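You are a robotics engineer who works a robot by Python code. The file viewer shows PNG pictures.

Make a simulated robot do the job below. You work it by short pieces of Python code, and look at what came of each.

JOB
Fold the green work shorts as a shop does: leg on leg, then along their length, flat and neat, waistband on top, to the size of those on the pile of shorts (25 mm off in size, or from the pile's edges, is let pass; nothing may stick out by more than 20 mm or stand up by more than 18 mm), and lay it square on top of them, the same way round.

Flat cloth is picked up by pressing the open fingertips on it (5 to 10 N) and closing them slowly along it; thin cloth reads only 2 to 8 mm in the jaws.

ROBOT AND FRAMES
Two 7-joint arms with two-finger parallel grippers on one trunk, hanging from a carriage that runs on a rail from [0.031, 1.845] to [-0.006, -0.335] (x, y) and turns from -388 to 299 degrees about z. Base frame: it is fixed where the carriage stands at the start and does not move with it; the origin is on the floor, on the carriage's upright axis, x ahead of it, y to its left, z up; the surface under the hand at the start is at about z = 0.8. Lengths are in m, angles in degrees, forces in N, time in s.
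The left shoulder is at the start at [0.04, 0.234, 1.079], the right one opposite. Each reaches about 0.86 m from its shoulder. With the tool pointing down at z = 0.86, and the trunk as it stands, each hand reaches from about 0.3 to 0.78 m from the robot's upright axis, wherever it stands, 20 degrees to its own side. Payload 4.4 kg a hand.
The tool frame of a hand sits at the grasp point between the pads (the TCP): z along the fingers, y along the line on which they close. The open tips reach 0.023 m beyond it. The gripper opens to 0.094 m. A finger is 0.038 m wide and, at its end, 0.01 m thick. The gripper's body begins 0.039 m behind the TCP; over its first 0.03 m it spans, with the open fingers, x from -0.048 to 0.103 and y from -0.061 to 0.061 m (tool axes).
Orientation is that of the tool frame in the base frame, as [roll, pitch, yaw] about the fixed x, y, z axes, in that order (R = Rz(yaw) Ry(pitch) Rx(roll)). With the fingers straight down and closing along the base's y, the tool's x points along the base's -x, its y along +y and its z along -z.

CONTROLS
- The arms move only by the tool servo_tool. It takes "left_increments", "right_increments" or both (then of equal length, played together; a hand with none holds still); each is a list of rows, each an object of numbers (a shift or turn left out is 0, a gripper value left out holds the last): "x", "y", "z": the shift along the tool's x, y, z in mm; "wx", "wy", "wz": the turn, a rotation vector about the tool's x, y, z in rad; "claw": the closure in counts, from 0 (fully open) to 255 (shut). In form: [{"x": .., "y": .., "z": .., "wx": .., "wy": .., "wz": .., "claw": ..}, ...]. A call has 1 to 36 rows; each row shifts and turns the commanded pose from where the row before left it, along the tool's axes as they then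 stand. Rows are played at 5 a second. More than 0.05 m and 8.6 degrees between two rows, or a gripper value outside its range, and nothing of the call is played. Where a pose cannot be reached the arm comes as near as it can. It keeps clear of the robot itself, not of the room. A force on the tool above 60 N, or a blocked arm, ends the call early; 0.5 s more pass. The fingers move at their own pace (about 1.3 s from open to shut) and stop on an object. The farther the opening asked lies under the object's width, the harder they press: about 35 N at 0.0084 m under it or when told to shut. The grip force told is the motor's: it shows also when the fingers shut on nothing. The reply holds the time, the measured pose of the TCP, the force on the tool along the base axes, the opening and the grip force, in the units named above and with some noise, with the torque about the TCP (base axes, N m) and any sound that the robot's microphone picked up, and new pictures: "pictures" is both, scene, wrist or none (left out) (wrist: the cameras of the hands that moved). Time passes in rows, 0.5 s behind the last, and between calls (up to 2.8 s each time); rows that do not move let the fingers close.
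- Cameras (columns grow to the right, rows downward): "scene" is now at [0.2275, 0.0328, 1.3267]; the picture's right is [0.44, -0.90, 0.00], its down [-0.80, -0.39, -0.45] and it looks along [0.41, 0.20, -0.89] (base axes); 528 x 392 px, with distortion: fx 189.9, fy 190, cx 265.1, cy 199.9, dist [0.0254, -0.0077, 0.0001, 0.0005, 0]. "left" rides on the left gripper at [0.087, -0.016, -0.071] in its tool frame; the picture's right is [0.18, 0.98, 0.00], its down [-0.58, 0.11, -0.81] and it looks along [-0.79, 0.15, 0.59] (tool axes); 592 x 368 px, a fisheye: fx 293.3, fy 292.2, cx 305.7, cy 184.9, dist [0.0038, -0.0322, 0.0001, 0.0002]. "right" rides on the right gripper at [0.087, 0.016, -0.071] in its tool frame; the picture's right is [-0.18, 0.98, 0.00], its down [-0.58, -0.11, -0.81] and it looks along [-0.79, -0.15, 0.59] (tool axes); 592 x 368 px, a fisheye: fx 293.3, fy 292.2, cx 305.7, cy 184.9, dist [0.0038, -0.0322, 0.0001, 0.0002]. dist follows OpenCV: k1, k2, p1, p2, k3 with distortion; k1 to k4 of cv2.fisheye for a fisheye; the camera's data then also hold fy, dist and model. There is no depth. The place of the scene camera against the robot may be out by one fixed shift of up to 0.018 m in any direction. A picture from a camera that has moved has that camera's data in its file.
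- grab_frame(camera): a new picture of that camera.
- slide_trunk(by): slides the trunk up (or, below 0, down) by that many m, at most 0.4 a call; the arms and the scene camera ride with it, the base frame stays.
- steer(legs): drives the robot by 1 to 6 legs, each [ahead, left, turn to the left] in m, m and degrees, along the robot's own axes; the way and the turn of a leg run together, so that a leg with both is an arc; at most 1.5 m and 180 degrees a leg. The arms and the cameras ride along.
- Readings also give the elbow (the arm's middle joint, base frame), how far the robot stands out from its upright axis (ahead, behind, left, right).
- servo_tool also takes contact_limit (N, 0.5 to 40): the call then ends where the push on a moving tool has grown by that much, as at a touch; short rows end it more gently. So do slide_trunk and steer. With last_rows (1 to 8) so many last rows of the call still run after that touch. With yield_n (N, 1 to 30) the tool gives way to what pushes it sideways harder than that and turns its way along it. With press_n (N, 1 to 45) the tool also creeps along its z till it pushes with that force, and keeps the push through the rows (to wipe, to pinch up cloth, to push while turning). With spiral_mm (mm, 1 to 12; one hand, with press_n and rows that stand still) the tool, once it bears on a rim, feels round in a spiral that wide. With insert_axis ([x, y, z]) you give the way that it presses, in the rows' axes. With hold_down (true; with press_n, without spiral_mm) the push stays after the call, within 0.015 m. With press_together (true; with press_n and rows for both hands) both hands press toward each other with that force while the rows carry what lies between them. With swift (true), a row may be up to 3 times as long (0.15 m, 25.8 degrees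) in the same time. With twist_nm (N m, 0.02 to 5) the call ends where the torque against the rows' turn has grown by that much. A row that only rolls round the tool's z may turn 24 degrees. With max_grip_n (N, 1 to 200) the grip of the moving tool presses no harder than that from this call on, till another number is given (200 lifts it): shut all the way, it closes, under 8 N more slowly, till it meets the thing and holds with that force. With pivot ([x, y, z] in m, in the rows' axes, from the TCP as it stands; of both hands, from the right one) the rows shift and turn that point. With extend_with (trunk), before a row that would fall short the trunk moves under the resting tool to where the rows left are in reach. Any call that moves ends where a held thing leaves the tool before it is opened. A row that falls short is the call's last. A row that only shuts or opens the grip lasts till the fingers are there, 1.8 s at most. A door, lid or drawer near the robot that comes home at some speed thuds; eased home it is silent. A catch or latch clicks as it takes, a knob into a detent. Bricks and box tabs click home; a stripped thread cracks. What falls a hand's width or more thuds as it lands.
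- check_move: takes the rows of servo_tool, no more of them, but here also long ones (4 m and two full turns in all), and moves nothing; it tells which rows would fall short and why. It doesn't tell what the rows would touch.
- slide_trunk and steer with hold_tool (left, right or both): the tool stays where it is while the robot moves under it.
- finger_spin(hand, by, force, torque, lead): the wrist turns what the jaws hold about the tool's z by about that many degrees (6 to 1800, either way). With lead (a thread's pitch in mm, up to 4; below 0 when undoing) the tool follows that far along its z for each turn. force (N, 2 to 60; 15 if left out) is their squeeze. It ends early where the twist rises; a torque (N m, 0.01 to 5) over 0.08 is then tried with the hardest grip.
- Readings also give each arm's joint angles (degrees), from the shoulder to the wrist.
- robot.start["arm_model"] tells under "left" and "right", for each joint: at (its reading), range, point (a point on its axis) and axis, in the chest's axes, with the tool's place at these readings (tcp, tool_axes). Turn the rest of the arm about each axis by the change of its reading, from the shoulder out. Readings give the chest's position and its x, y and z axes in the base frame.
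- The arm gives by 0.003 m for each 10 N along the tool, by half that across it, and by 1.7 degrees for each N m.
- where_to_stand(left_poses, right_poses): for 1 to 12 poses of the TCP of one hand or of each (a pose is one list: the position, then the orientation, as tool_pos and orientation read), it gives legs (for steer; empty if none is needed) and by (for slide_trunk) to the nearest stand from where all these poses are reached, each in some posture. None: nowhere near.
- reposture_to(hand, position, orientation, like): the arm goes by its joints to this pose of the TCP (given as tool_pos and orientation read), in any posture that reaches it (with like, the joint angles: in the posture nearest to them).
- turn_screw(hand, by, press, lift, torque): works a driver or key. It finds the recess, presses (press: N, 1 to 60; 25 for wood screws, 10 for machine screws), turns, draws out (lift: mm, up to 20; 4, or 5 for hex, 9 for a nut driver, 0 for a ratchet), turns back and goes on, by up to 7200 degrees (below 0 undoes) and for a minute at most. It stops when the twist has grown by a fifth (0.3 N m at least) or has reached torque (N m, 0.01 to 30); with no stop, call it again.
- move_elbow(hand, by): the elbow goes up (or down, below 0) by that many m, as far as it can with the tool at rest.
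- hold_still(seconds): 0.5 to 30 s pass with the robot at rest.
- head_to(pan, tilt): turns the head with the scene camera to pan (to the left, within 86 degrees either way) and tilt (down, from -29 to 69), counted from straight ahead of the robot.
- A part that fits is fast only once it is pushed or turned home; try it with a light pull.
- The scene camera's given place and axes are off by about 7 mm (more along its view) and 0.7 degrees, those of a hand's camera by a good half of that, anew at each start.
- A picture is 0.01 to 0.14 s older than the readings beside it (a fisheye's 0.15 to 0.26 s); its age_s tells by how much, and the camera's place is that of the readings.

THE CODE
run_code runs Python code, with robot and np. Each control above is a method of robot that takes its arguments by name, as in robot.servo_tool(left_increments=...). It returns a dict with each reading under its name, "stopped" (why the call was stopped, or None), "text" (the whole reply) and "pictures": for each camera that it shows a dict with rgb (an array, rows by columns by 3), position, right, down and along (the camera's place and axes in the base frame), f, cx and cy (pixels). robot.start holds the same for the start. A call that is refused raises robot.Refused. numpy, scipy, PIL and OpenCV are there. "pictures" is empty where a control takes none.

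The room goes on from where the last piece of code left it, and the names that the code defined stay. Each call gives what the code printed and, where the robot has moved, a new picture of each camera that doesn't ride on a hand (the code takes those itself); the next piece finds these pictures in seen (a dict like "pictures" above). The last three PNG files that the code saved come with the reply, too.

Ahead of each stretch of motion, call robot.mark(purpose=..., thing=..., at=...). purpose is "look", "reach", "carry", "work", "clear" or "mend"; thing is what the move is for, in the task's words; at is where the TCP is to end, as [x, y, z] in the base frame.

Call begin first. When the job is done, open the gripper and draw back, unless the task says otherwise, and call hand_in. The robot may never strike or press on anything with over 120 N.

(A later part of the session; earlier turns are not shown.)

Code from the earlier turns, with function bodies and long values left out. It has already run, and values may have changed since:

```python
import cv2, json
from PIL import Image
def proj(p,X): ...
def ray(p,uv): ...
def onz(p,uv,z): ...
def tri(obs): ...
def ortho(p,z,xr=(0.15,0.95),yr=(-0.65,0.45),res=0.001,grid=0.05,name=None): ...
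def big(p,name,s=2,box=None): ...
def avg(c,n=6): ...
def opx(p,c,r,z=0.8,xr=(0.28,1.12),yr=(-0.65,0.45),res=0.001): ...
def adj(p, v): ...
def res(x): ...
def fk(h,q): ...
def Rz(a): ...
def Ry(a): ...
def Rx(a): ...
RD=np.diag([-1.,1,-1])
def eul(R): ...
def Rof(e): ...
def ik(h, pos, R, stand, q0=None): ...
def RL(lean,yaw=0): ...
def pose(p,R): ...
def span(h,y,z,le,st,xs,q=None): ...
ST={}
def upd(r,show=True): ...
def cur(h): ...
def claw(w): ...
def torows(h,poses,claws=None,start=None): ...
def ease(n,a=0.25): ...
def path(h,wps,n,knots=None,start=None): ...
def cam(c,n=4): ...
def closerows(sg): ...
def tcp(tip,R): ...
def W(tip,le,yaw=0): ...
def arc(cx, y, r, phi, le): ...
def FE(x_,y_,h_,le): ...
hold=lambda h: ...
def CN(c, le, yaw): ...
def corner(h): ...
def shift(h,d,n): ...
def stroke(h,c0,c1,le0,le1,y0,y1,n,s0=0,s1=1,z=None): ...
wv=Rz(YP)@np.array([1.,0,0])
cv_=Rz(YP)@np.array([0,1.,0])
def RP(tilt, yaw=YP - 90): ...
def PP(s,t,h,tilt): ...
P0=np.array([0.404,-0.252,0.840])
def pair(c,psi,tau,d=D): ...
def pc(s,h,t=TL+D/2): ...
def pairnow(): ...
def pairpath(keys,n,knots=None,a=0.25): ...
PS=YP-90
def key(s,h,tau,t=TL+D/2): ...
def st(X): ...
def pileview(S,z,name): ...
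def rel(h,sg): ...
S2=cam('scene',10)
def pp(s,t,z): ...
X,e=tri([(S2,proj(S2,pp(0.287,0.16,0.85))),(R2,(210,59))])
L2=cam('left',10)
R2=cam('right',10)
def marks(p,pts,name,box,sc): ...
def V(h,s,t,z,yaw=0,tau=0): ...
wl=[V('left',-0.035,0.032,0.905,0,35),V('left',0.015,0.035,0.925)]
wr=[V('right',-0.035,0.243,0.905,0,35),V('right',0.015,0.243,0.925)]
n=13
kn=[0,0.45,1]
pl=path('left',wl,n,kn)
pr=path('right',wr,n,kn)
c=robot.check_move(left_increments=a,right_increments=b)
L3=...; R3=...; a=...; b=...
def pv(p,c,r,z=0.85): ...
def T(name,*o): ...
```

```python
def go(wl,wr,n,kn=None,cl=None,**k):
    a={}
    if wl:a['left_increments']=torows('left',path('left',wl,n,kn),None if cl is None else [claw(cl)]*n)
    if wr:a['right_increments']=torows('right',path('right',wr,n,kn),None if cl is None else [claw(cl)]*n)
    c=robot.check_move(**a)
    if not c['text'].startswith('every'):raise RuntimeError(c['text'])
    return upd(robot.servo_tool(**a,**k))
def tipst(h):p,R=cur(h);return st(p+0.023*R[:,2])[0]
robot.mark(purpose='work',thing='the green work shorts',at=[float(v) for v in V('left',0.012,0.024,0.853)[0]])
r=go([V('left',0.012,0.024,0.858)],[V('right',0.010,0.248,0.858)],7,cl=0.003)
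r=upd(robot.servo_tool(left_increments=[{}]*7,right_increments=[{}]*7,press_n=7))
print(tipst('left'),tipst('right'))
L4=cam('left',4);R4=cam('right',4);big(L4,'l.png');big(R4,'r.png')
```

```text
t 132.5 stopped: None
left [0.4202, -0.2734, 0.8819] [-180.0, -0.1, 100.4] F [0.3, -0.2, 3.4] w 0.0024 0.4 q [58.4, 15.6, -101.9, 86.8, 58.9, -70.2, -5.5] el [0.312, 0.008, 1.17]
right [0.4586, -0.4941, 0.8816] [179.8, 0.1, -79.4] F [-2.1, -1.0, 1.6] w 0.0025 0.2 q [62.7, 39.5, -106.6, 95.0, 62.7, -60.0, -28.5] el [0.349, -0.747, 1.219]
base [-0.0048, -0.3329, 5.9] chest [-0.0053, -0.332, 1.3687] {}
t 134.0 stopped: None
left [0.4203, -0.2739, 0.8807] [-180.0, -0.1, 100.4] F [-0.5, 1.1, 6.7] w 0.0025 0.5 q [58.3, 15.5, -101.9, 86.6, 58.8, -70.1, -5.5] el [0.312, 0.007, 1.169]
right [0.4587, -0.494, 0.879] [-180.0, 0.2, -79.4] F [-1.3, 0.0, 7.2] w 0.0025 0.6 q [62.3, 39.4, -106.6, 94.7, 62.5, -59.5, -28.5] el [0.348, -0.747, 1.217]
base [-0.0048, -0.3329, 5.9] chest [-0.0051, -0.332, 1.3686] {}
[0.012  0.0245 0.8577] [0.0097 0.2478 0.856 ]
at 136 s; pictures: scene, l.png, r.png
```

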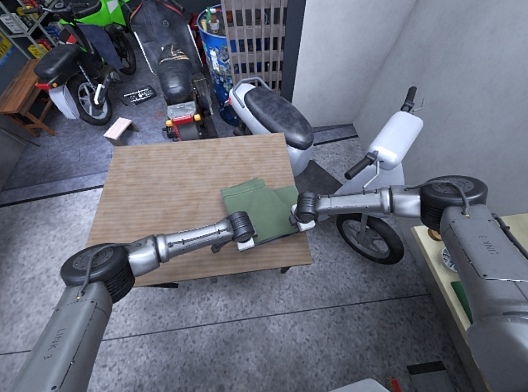

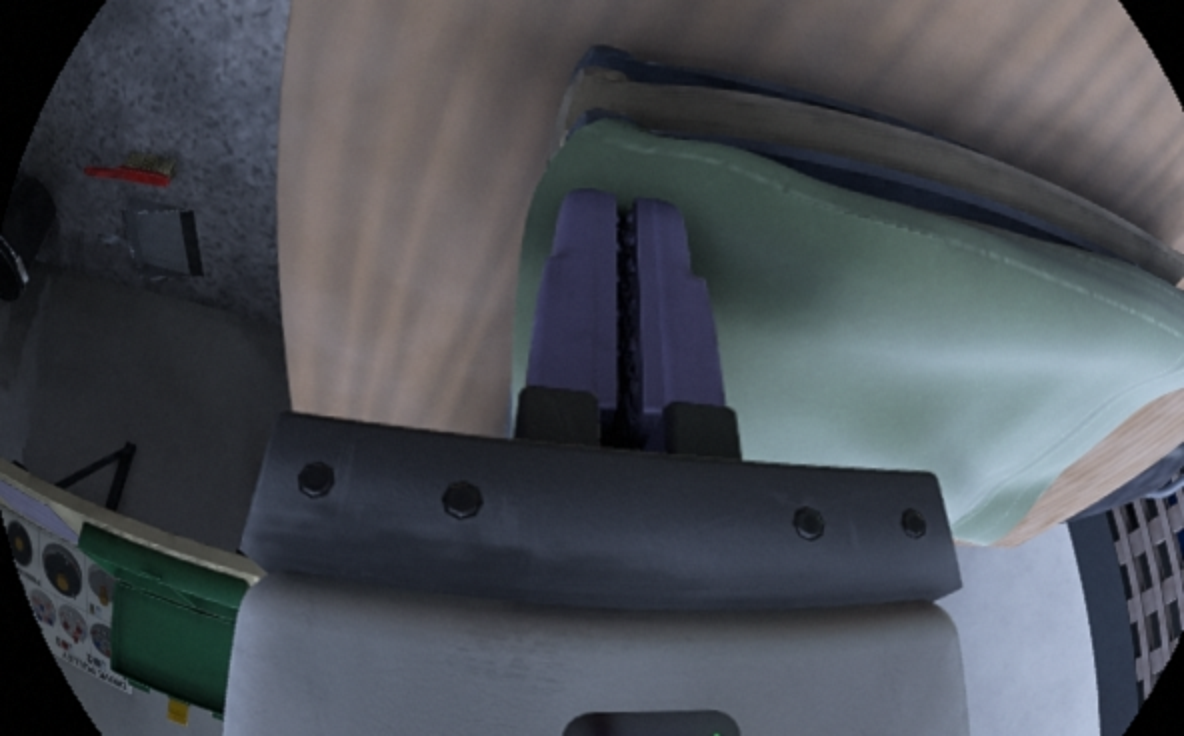

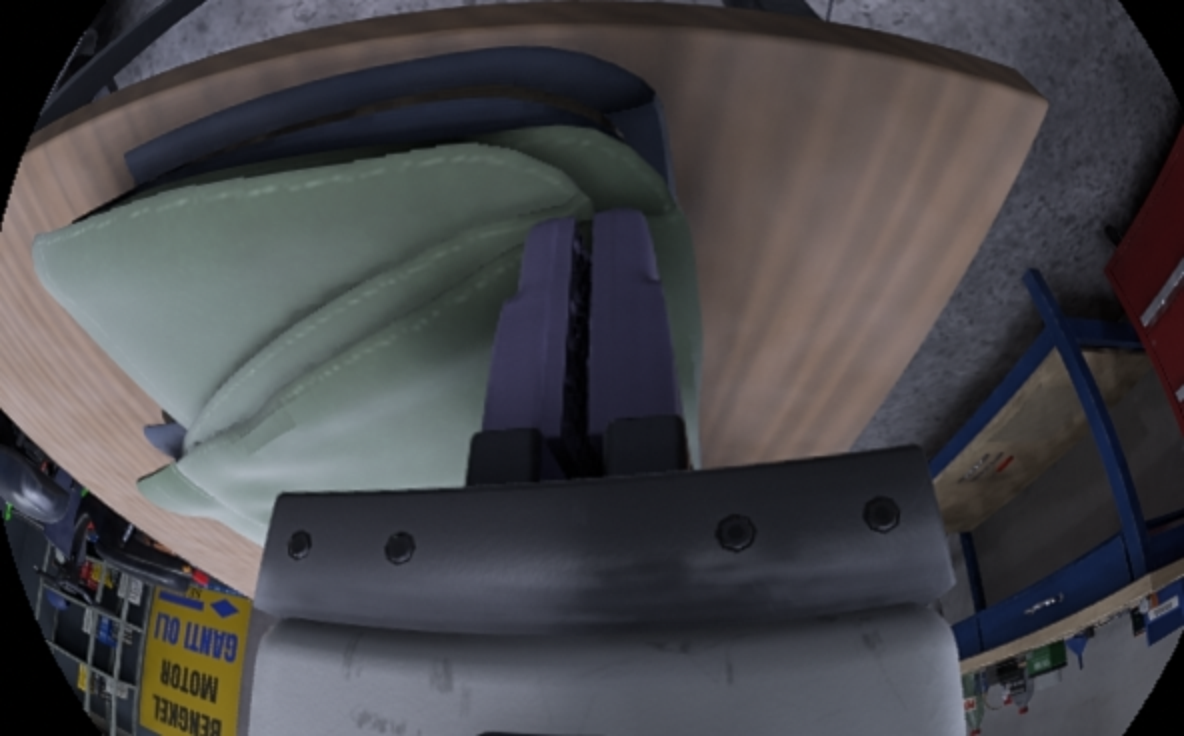

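```python
robot.mark(purpose='work',thing='the green work shorts',at=[float(v) for v in V('left',0.24,0.008,0.853)[0]])
r=go([V('left',0.015,0.035,0.925)],[V('right',0.015,0.243,0.925)],6)
L5=cam('left',8);R5=cam('right',8);S5=cam('scene',8)
def crop(p,box,sc):return np.array(Image.fromarray(p['rgb']).crop(box).resize(((box[2]-box[0])*sc,(box[3]-box[1])*sc),Image.BICUBIC))
Image.fromarray(np.vstack([crop(L3,(230,0,592,150),4),crop(L5,(230,0,592,150),4)])).save('l.png')
Image.fromarray(np.vstack([crop(R3,(40,0,402,150),4),crop(R5,(40,0,402,150),4)])).save('r.png')
```

```text
t 137.8 stopped: None
left [0.4253, -0.2827, 0.9453] [179.9, -0.2, 100.5] F [-0.5, 1.3, -0.3] w 0.0024 0.1 q [62.9, 16.5, -98.6, 93.8, 62.2, -76.7, -2.8] el [0.326, 0.015, 1.197]
right [0.4624, -0.4888, 0.9457] [179.8, 0.0, -79.4] F [-2.8, -2.2, 1.1] w 0.0024 0.1 q [67.8, 42.5, -104.1, 102.9, 65.9, -66.6, -27.0] el [0.353, -0.762, 1.249]
base [-0.0048, -0.3329, 5.9] chest [-0.0053, -0.3319, 1.3686] {}
at 138 s; pictures: scene, l.png, r.png
```

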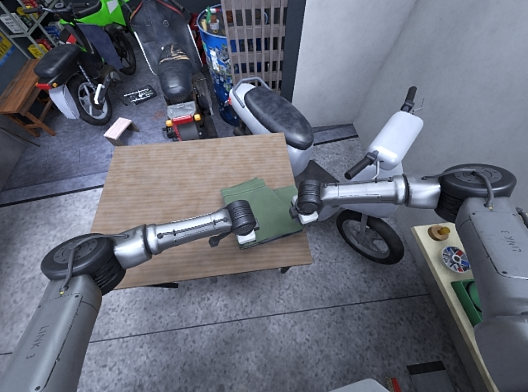

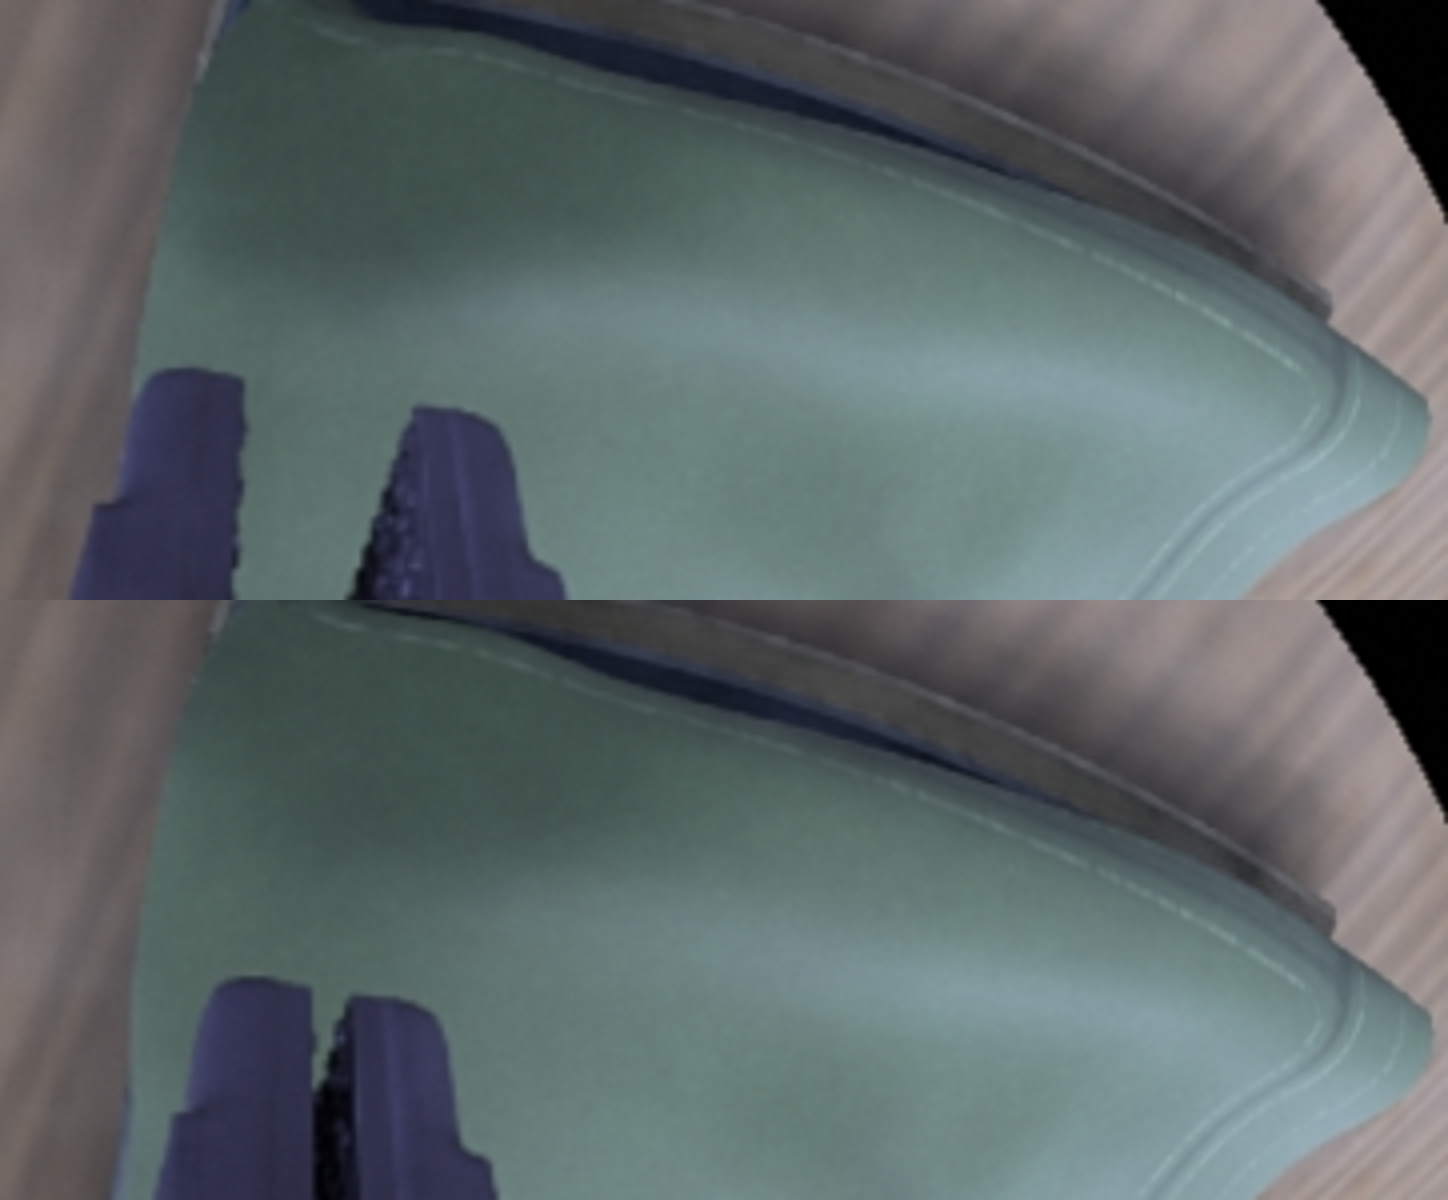

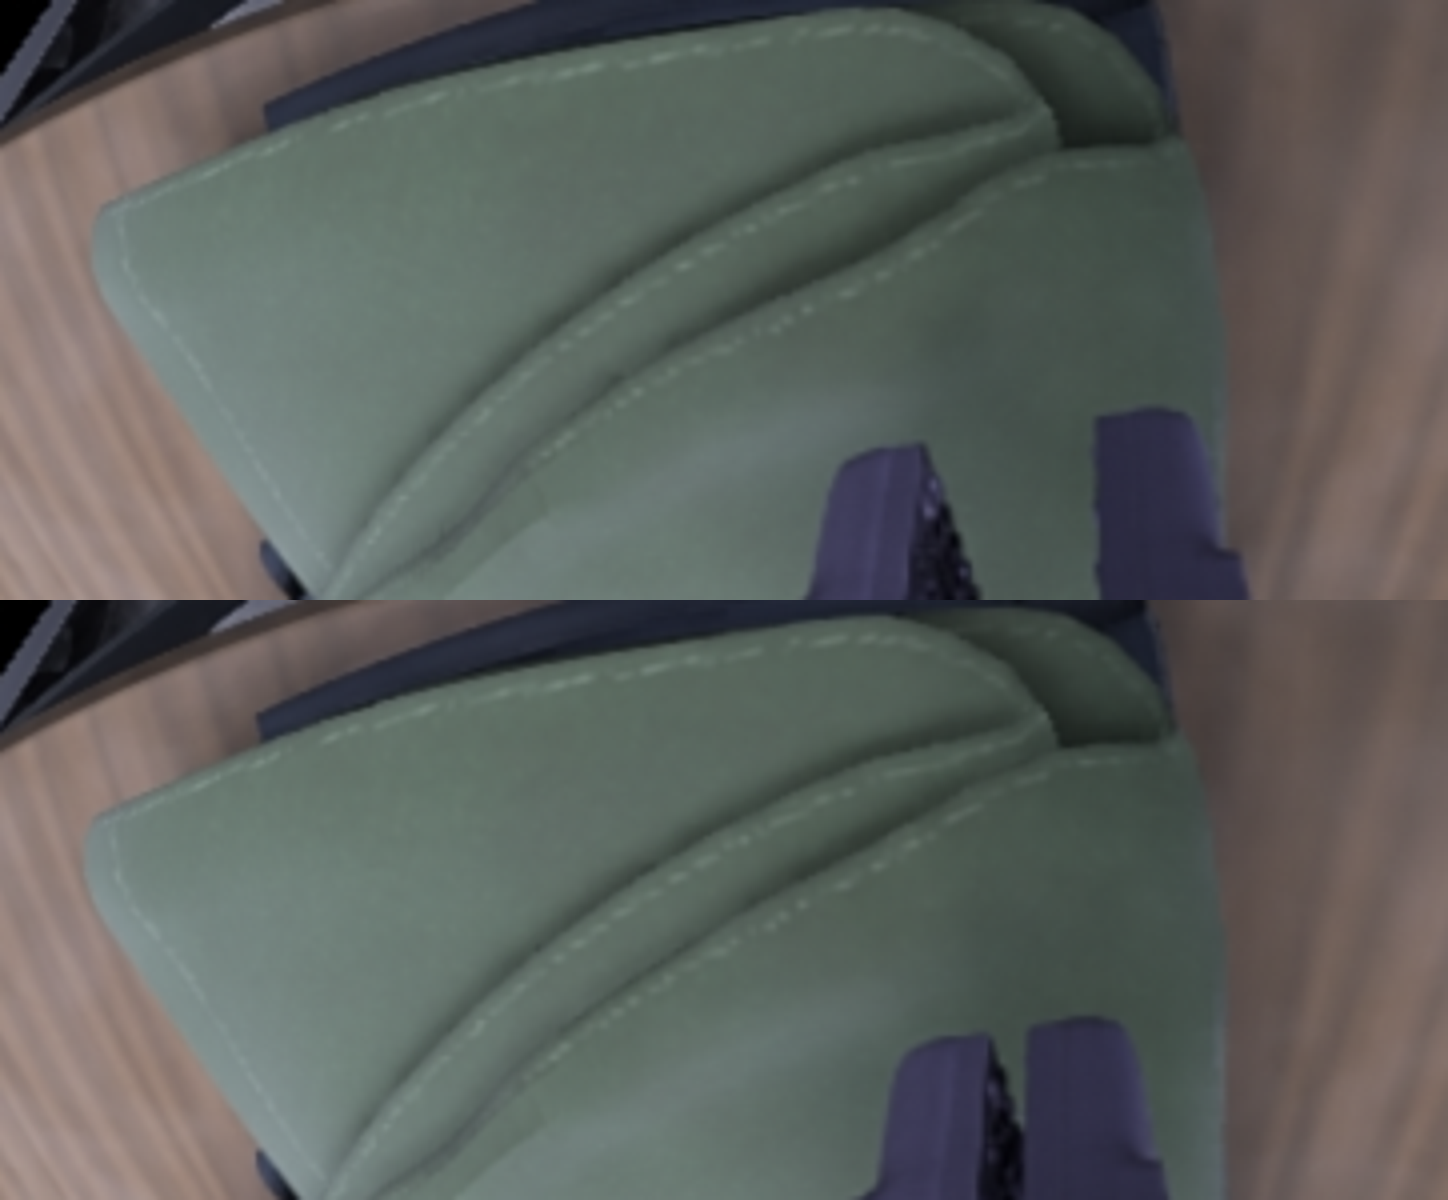

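```python
r=upd(robot.slide_trunk(by=-0.14,hold_tool='both'))
n=11
wl=[V('left',0.195,0.008,0.91)];wr=[V('right',0.232,0.168,0.91)]
a=torows('left',path('left',wl,n),[0]*n);b=torows('right',path('right',wr,n),[claw(0.034)]*n)
c=robot.check_move(left_increments=torows('left',wl+[V('left',0.195,0.008,0.85)]),right_increments=torows('right',wr+[V('right',0.24,0.168,0.85)]));print(c['text'])
S6=cam('scene',10);_=pileview(S6,0.857,'o1.png')
if c['text'].startswith('every'):
    r=upd(robot.servo_tool(left_increments=a,right_increments=b))
    L6=cam('left',8);R6=cam('right',8);big(L6,'l.png');big(R6,'r.png')
```

```text
t 140.4 stopped: None
left [0.4254, -0.2825, 0.9465] [179.9, -0.1, 100.5] F [0.0, 0.3, 0.3] w 0.0024 0.1 q [74.2, 19.2, -91.6, 106.3, 73.7, -87.9, 2.2] el [0.349, 0.034, 1.13]
right [0.4629, -0.4884, 0.9471] [180.0, 0.0, -79.9] F [-1.8, 1.1, 0.7] w 0.0024 0.1 q [80.9, 47.8, -99.3, 115.5, 77.4, -78.3, -24.6] el [0.354, -0.788, 1.182]
base [-0.0048, -0.3329, 5.9] chest [-0.0053, -0.3319, 1.2301] {}
every row is in reach
t 143.0 stopped: None
left [0.5964, -0.2232, 0.9319] [-179.9, -0.2, 100.6] F [-1.9, 1.7, -0.2] w 0.0936 0.1 q [76.2, 13.6, -89.1, 68.2, 78.4, -83.1, -30.2] el [0.363, 0.0, 1.141]
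right [0.662, -0.3739, 0.9314] [179.9, -0.1, -79.4] F [-1.8, -0.6, 0.7] w 0.0344 0.0 q [79.8, 15.1, -94.6, 56.6, 85.7, -78.6, -52.4] el [0.427, -0.591, 1.161]
base [-0.0048, -0.3329, 5.9] chest [-0.0053, -0.3318, 1.2288] {}
at 143 s; pictures: scene, o1.png, l.png, r.png
```

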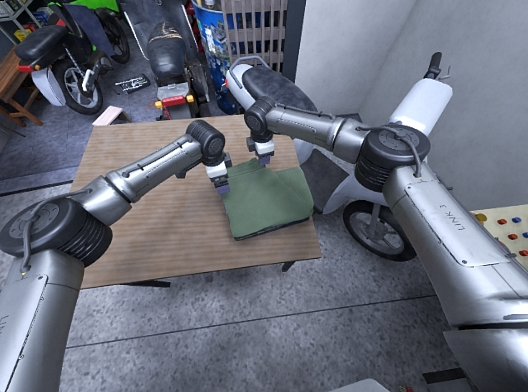

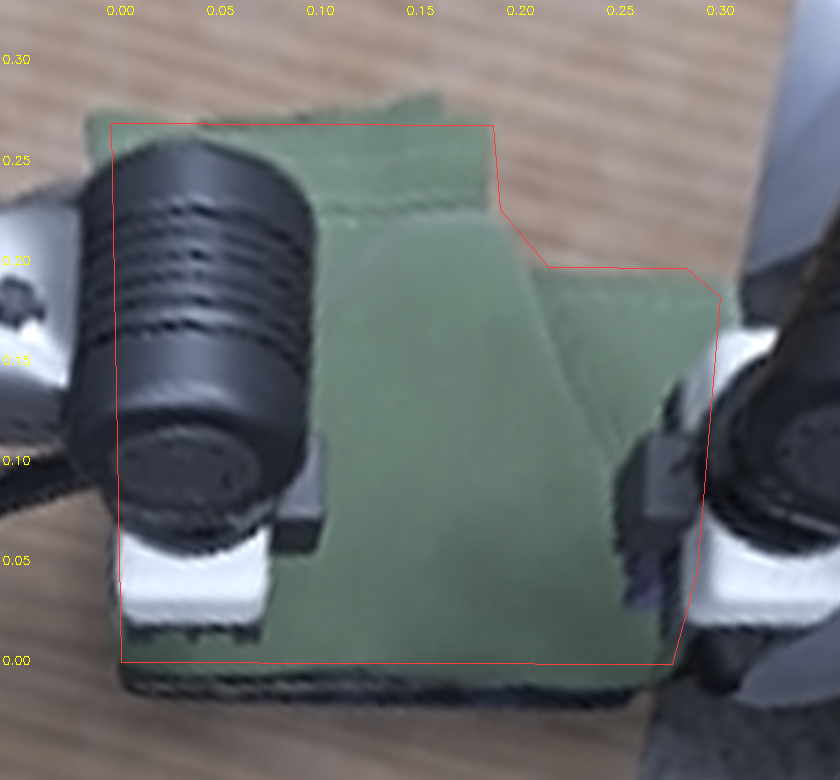

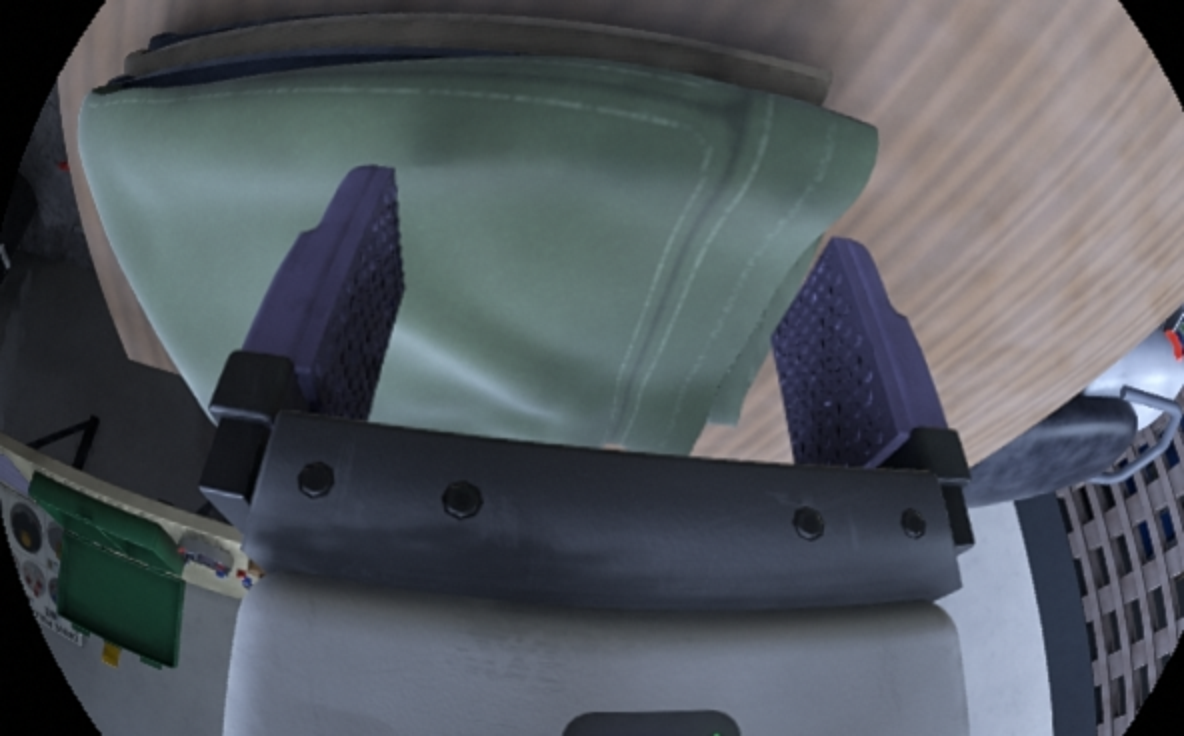

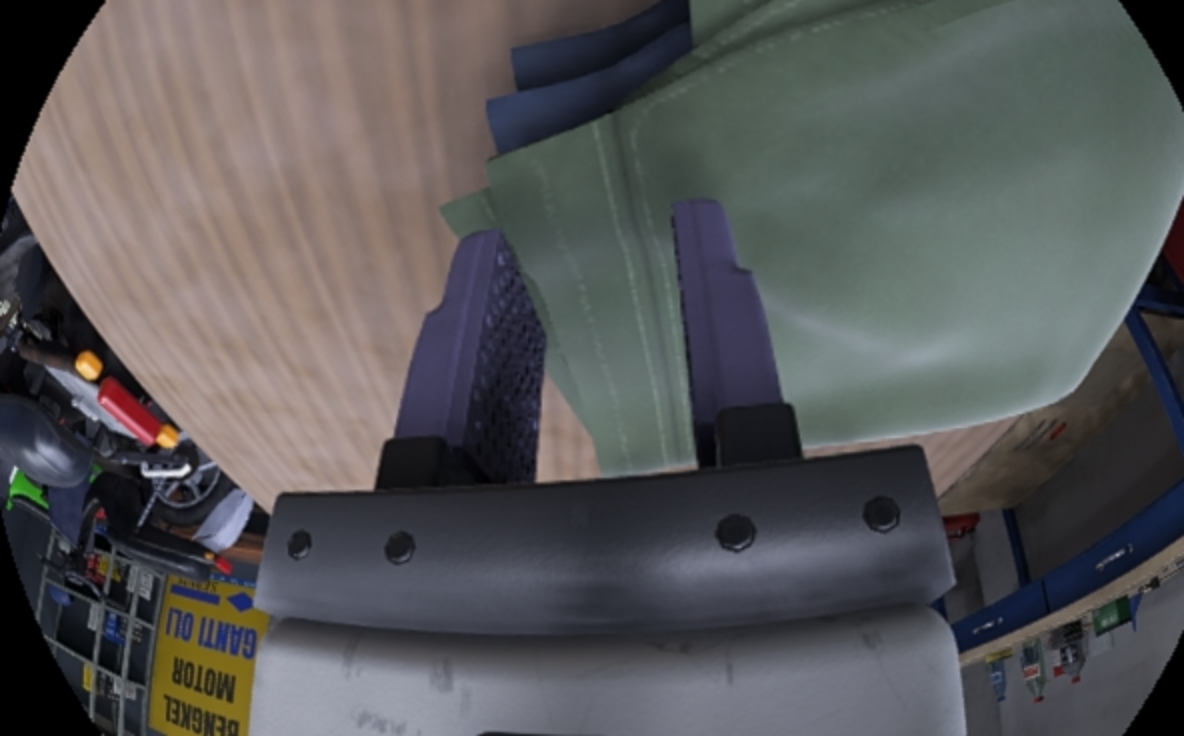

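```python
def TT(name,*o):
    X,e=tri(list(o));print(name,st(X)[0],e)
TT('low corner',(R6,(220.5,104)),(L6,(369.5,211.5)))
TT('low corner S',(R6,(220.5,104)),(S6,pv(S6,443,94,0.857)))
TT('top corner',(R6,(244,80)),(L3,pv(L3,531,75)))
TT('top corner S',(R6,(244,80)),(S6,pv(S6,484,122,0.857)))
TT('pile corner',(R6,(243.5,50.5)),(R3,(94,159)))
print(st(onz(R6,(243.5,50.5),0.842)),st(onz(R6,(256,25),0.81)))
a=pileview(L6,0.857,'x.png');b=pileview(R6,0.853,'x.png');Image.fromarray(np.hstack([a,b])).save('o1.png')
big(R6,'r2.png',6,(190,0,390,160))
```

```text
low corner [0.2885 0.153  0.8532] [0.0015, 0.0015]
low corner S [0.2827 0.1601 0.862 ] [0.0029, 0.0029]
top corner [0.2619 0.1769 0.869 ] [0.0016, 0.0016]
top corner S [0.2606 0.1783 0.8711] [0.002, 0.002]
pile corner [0.268  0.1796 0.8375] [0.0006, 0.0006]
[[0.2665 0.181  0.842 ]] [[0.2622 0.1841 0.81  ]]
at 143 s; pictures: x.png, o1.png, r2.png
```

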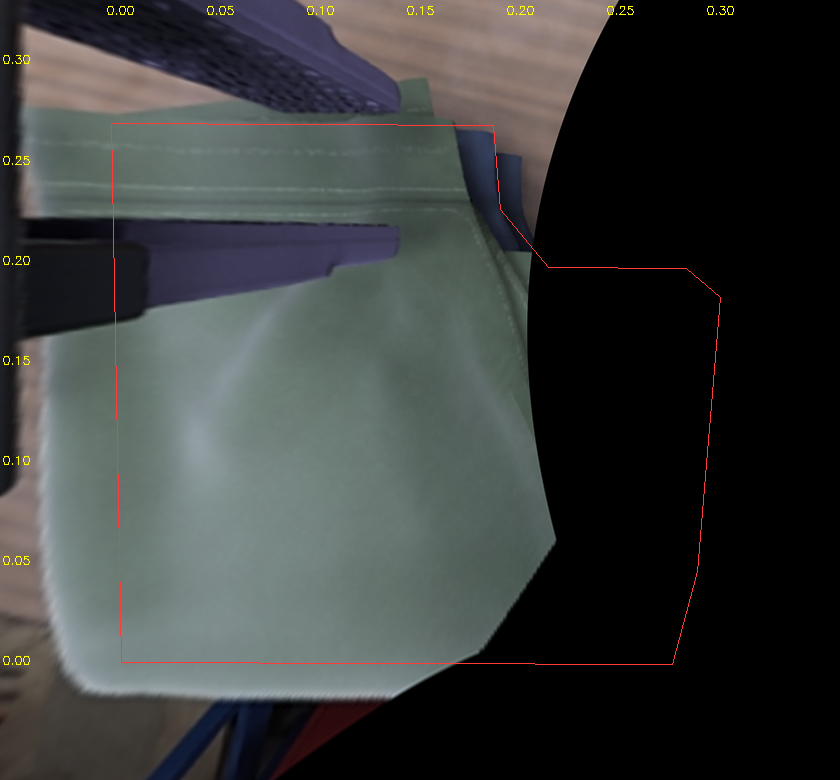

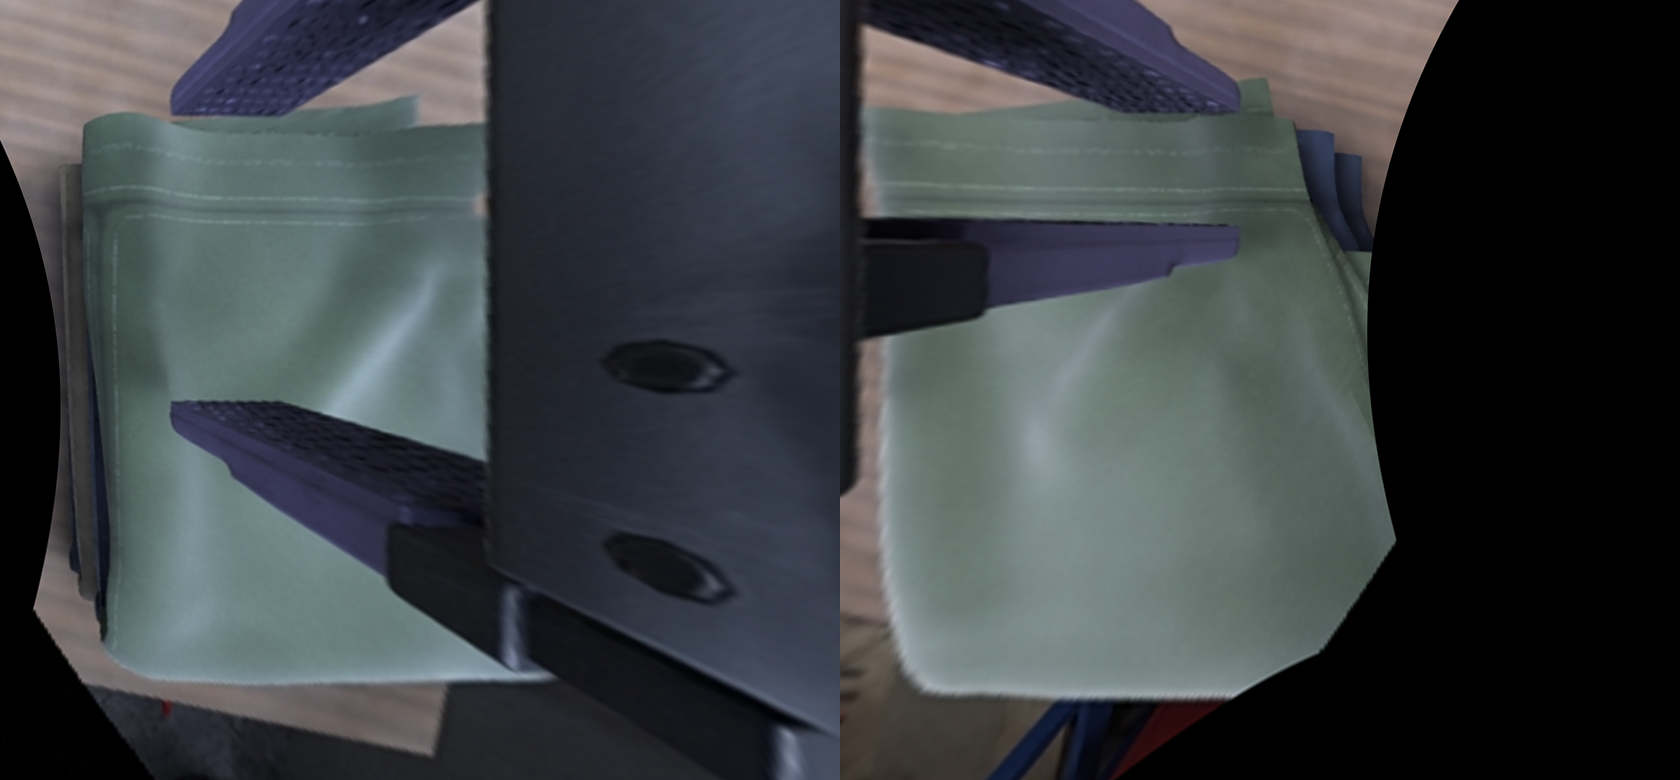

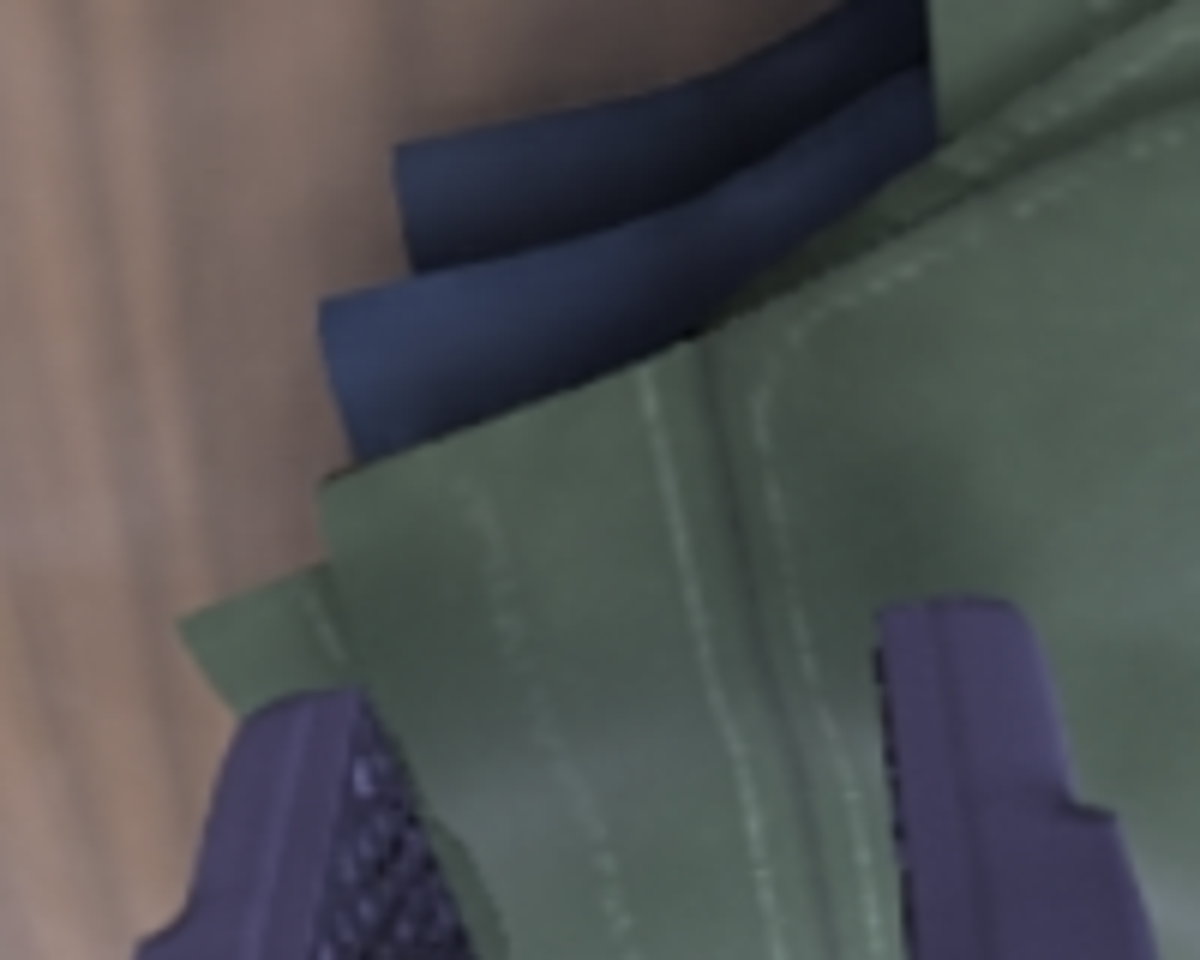

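```python
robot.mark(purpose='mend',thing='the green work shorts',at=[float(v) for v in V('right',0.236,0.162,0.852)[0]])
n=7
a=torows('left',path('left',[V('left',0.193,0.004,0.854)],n));b=torows('right',path('right',[V('right',0.236,0.152,0.854)],n),[claw(0.003)]*n)
r=upd(robot.servo_tool(left_increments=a,right_increments=b))
r=upd(robot.servo_tool(left_increments=[{}]*6,right_increments=[{}]*6,press_n=5))
print(tipst('left'),tipst('right'))
L7=cam('left',4);R7=cam('right',4);big(L7,'l.png');big(R7,'r.png')
```

```text
t 144.8 stopped: None
left [0.5958, -0.2216, 0.88] [-179.7, -0.2, 100.6] F [-0.4, 1.5, 6.2] w 0.0935 0.0 q [71.8, 12.2, -89.9, 63.7, 75.7, -79.2, -32.4] el [0.357, -0.0101, 1.112]
right [0.6647, -0.359, 0.8781] [179.9, -0.1, -79.4] F [-1.3, -1.0, 3.3] w 0.0029 0.0 q [74.9, 10.0, -94.6, 47.6, 83.6, -74.8, -55.6] el [0.421, -0.558, 1.129]
base [-0.0048, -0.3329, 5.9] chest [-0.0047, -0.332, 1.229] {}
t 146.1 stopped: None
left [0.5959, -0.2218, 0.8805] [-179.9, -0.1, 100.6] F [-0.9, 1.3, 5.4] w 0.0935 0.1 q [71.8, 12.3, -89.9, 64.0, 75.6, -79.1, -32.2] el [0.357, -0.009, 1.112]
right [0.6648, -0.3588, 0.8777] [-180.0, -0.1, -79.4] F [-2.2, -1.4, 4.9] w 0.0029 0.0 q [74.8, 10.0, -94.5, 47.6, 83.5, -74.8, -55.6] el [0.421, -0.558, 1.129]
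base [-0.0048, -0.3329, 5.9] chest [-0.0047, -0.332, 1.2288] {}
[0.1941 0.0052 0.8575] [0.237  0.1526 0.8547]
at 146 s; pictures: scene, l.png, r.png
```

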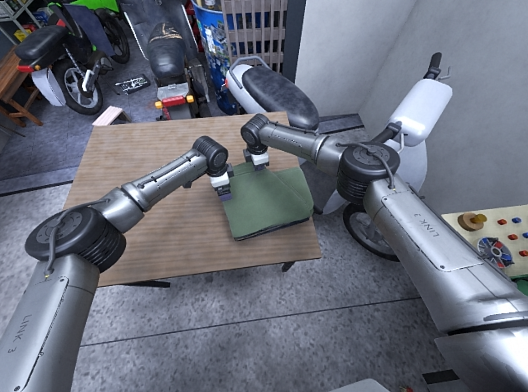

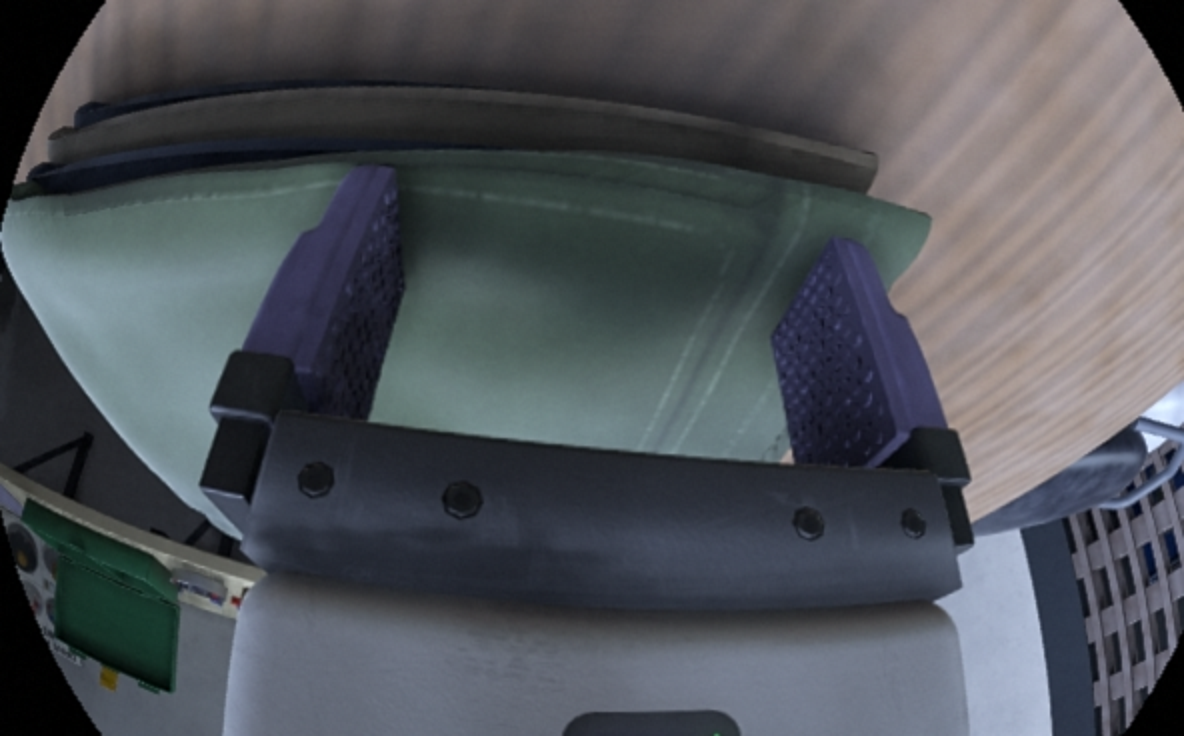

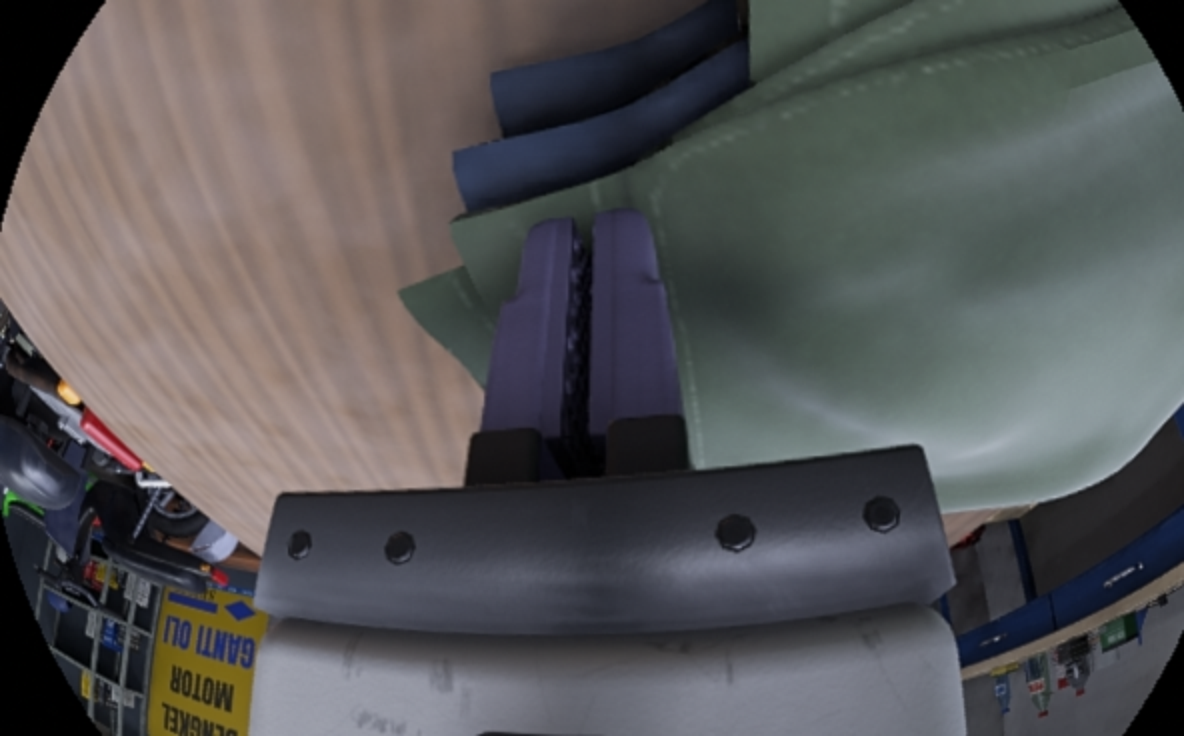

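```python
def corners(R):
    a=pileview(R,0.853,'o1.png');return a
a0=pileview(R7,0.853,'x.png');l0=pileview(L7,0.857,'x.png')
d=-cv_*0.011
a=shift('left',d,4)+[{}];b=shift('right',d,4)+[{}]
r=upd(robot.servo_tool(left_increments=a,right_increments=b,press_n=5))
print(tipst('left'),tipst('right'))
L8=cam('left',4);R8=cam('right',4)
a1=pileview(R8,0.853,'x.png');l1=pileview(L8,0.857,'x.png')
def ann(im,r0,r1,c0,c1,sc=2):
    im=cv2.resize(im[r0:r1,c0:c1],None,fx=sc,fy=sc,interpolation=cv2.INTER_CUBIC);im=(255*(im/255.)**0.8).astype(np.uint8);ov=im.copy()
    for v in np.arange(-0.06,0.36,0.02):
        c=int(((v+0.06)/0.0005-c0)*sc);r_=int(((0.33-v)/0.0005-r0)*sc)
        cv2.line(ov,(c,0),(c,im.shape[0]),(255,255,0),1);cv2.line(ov,(0,r_),(im.shape[1],r_),(255,255,0),1)
    im=cv2.addWeighted(im,0.8,ov,0.2,0)
    for v in np.arange(-0.06,0.36,0.02):
        c=int(((v+0.06)/0.0005-c0)*sc);r_=int(((0.33-v)/0.0005-r0)*sc)
        cv2.putText(im,f'{v:.2f}',(c-15,12),0,0.4,(255,255,255),1);cv2.putText(im,f'{v:.2f}',(2,r_+4),0,0.4,(255,255,255),1)
    return im
Image.fromarray(np.hstack([ann(a0,40,340,300,580),ann(a1,40,340,300,580)])).save('r.png')
Image.fromarray(np.hstack([ann(l0,60,460,20,260),ann(l1,60,460,20,260)])).save('l.png')
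import os;os.remove('x.png')
```

```text
t 147.4 stopped: None
left [0.5973, -0.231, 0.8797] [-180.0, -0.1, 100.6] F [0.2, 3.6, 3.8] w 0.0935 0.0 q [71.7, 10.9, -89.9, 62.8, 75.3, -79.1, -32.0] el [0.359, -0.018, 1.112]
right [0.6671, -0.3671, 0.8775] [-180.0, 0.2, -79.3] F [-2.5, 0.0, 4.1] w 0.0029 0.0 q [74.7, 11.0, -94.2, 47.9, 83.6, -74.7, -56.5] el [0.421, -0.565, 1.128]
base [-0.0048, -0.3329, 5.9] chest [-0.0048, -0.3315, 1.2288] {}
[0.1939 0.0145 0.8567] [0.2377 0.161  0.8545]
at 147 s; pictures: scene, r.png, l.png
```

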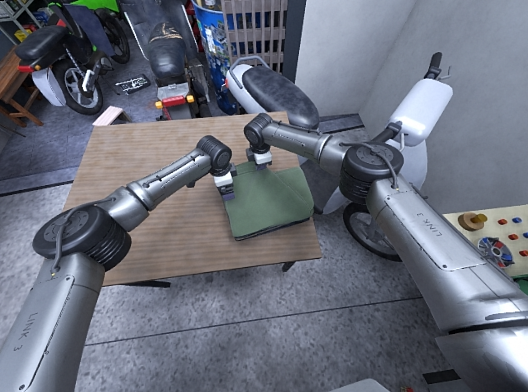

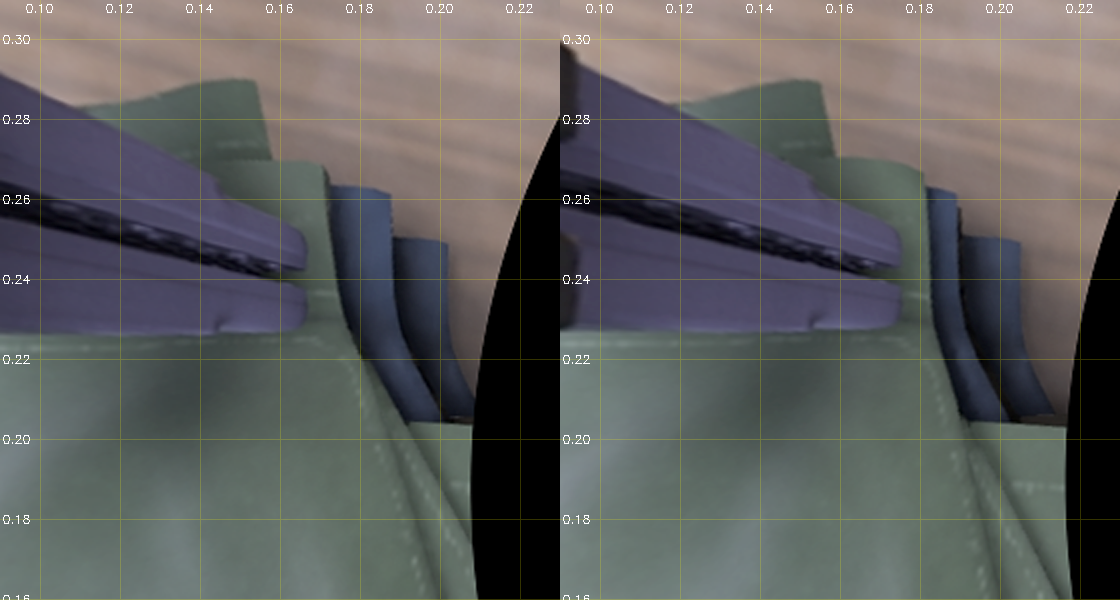

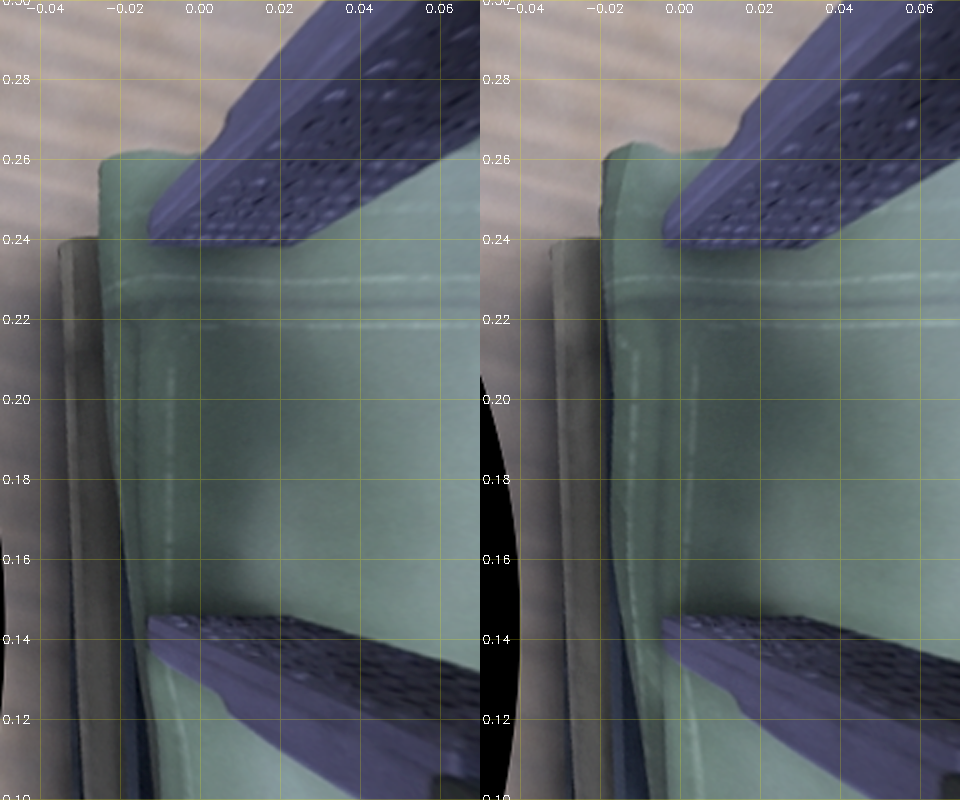

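```python
robot.mark(purpose='mend',thing='the green work shorts',at=[float(v) for v in V('right',0.105,0.25,0.857)[0]])
n=10
wl=[V('left',0.194,0.0145,0.875),V('left',0.194,0.0145,0.915)];wr=[V('right',0.2377,0.161,0.875),V('right',0.18,0.205,0.905,10),V('right',0.11,0.245,0.905,20)]
a=torows('left',path('left',wl,n));b=torows('right',path('right',wr,n),[None]*3+[claw(0.075)]*(n-3))
c=robot.check_move(left_increments=a,right_increments=b);print(c['text'])
q,e,E=ik('right',*V('right',0.11,0.245,0.857,20),(-0.333,5.9,1.229),ST['right_joint angles']);print(q,e,E)
p,R=V('right',0.11,0.245,0.905,20);print('camera',p+R@np.array([0.087,0.016,-0.071]),'wrist',p-0.162*R[:,2])
```

```text
every row is in reach
[ 75.1204  37.0926 -98.2128  90.1133  77.5974 -73.0861 -58.8633] 0.00040380125156311747 [ 0.3829 -0.7307  1.1431]
camera [ 0.5872 -0.5559  0.999 ] wrist [ 0.5568 -0.4729  1.09  ]
at 147 s; pictures: scene
```

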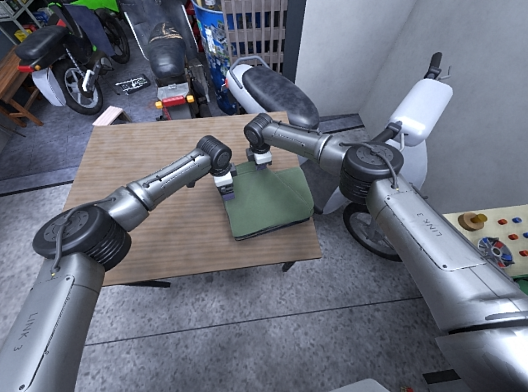

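```python
r=upd(robot.servo_tool(left_increments=a,right_increments=b))
L9=cam('left',6);R9=cam('right',6);S9=cam('scene',8);big(R9,'r.png')
Image.fromarray(np.hstack([ann(pileview(R9,0.858,'o1.png'),100,700,440,780,1.5),ann(pileview(L9,0.858,'o1.png'),100,700,40,380,1.5)])).save('l.png')
_=pileview(S9,0.858,'o1.png')
```

```text
t 150.0 stopped: None
left [0.5963, -0.2317, 0.9369] [179.8, 0.0, 100.6] F [0.1, 1.5, 0.7] w 0.0936 0.0 q [75.7, 12.9, -87.3, 68.3, 77.1, -84.3, -29.6] el [0.364, -0.005, 1.138]
right [0.5553, -0.4749, 0.9258] [179.9, 0.0, -59.8] F [-1.2, -1.4, 0.8] w 0.0752 0.0 q [78.7, 39.2, -96.2, 94.2, 80.1, -77.5, -57.7] el [0.382, -0.741, 1.164]
base [-0.0048, -0.3329, 5.9] chest [-0.0053, -0.332, 1.2281] {}
at 150 s; pictures: scene, r.png, l.png, o1.png
```

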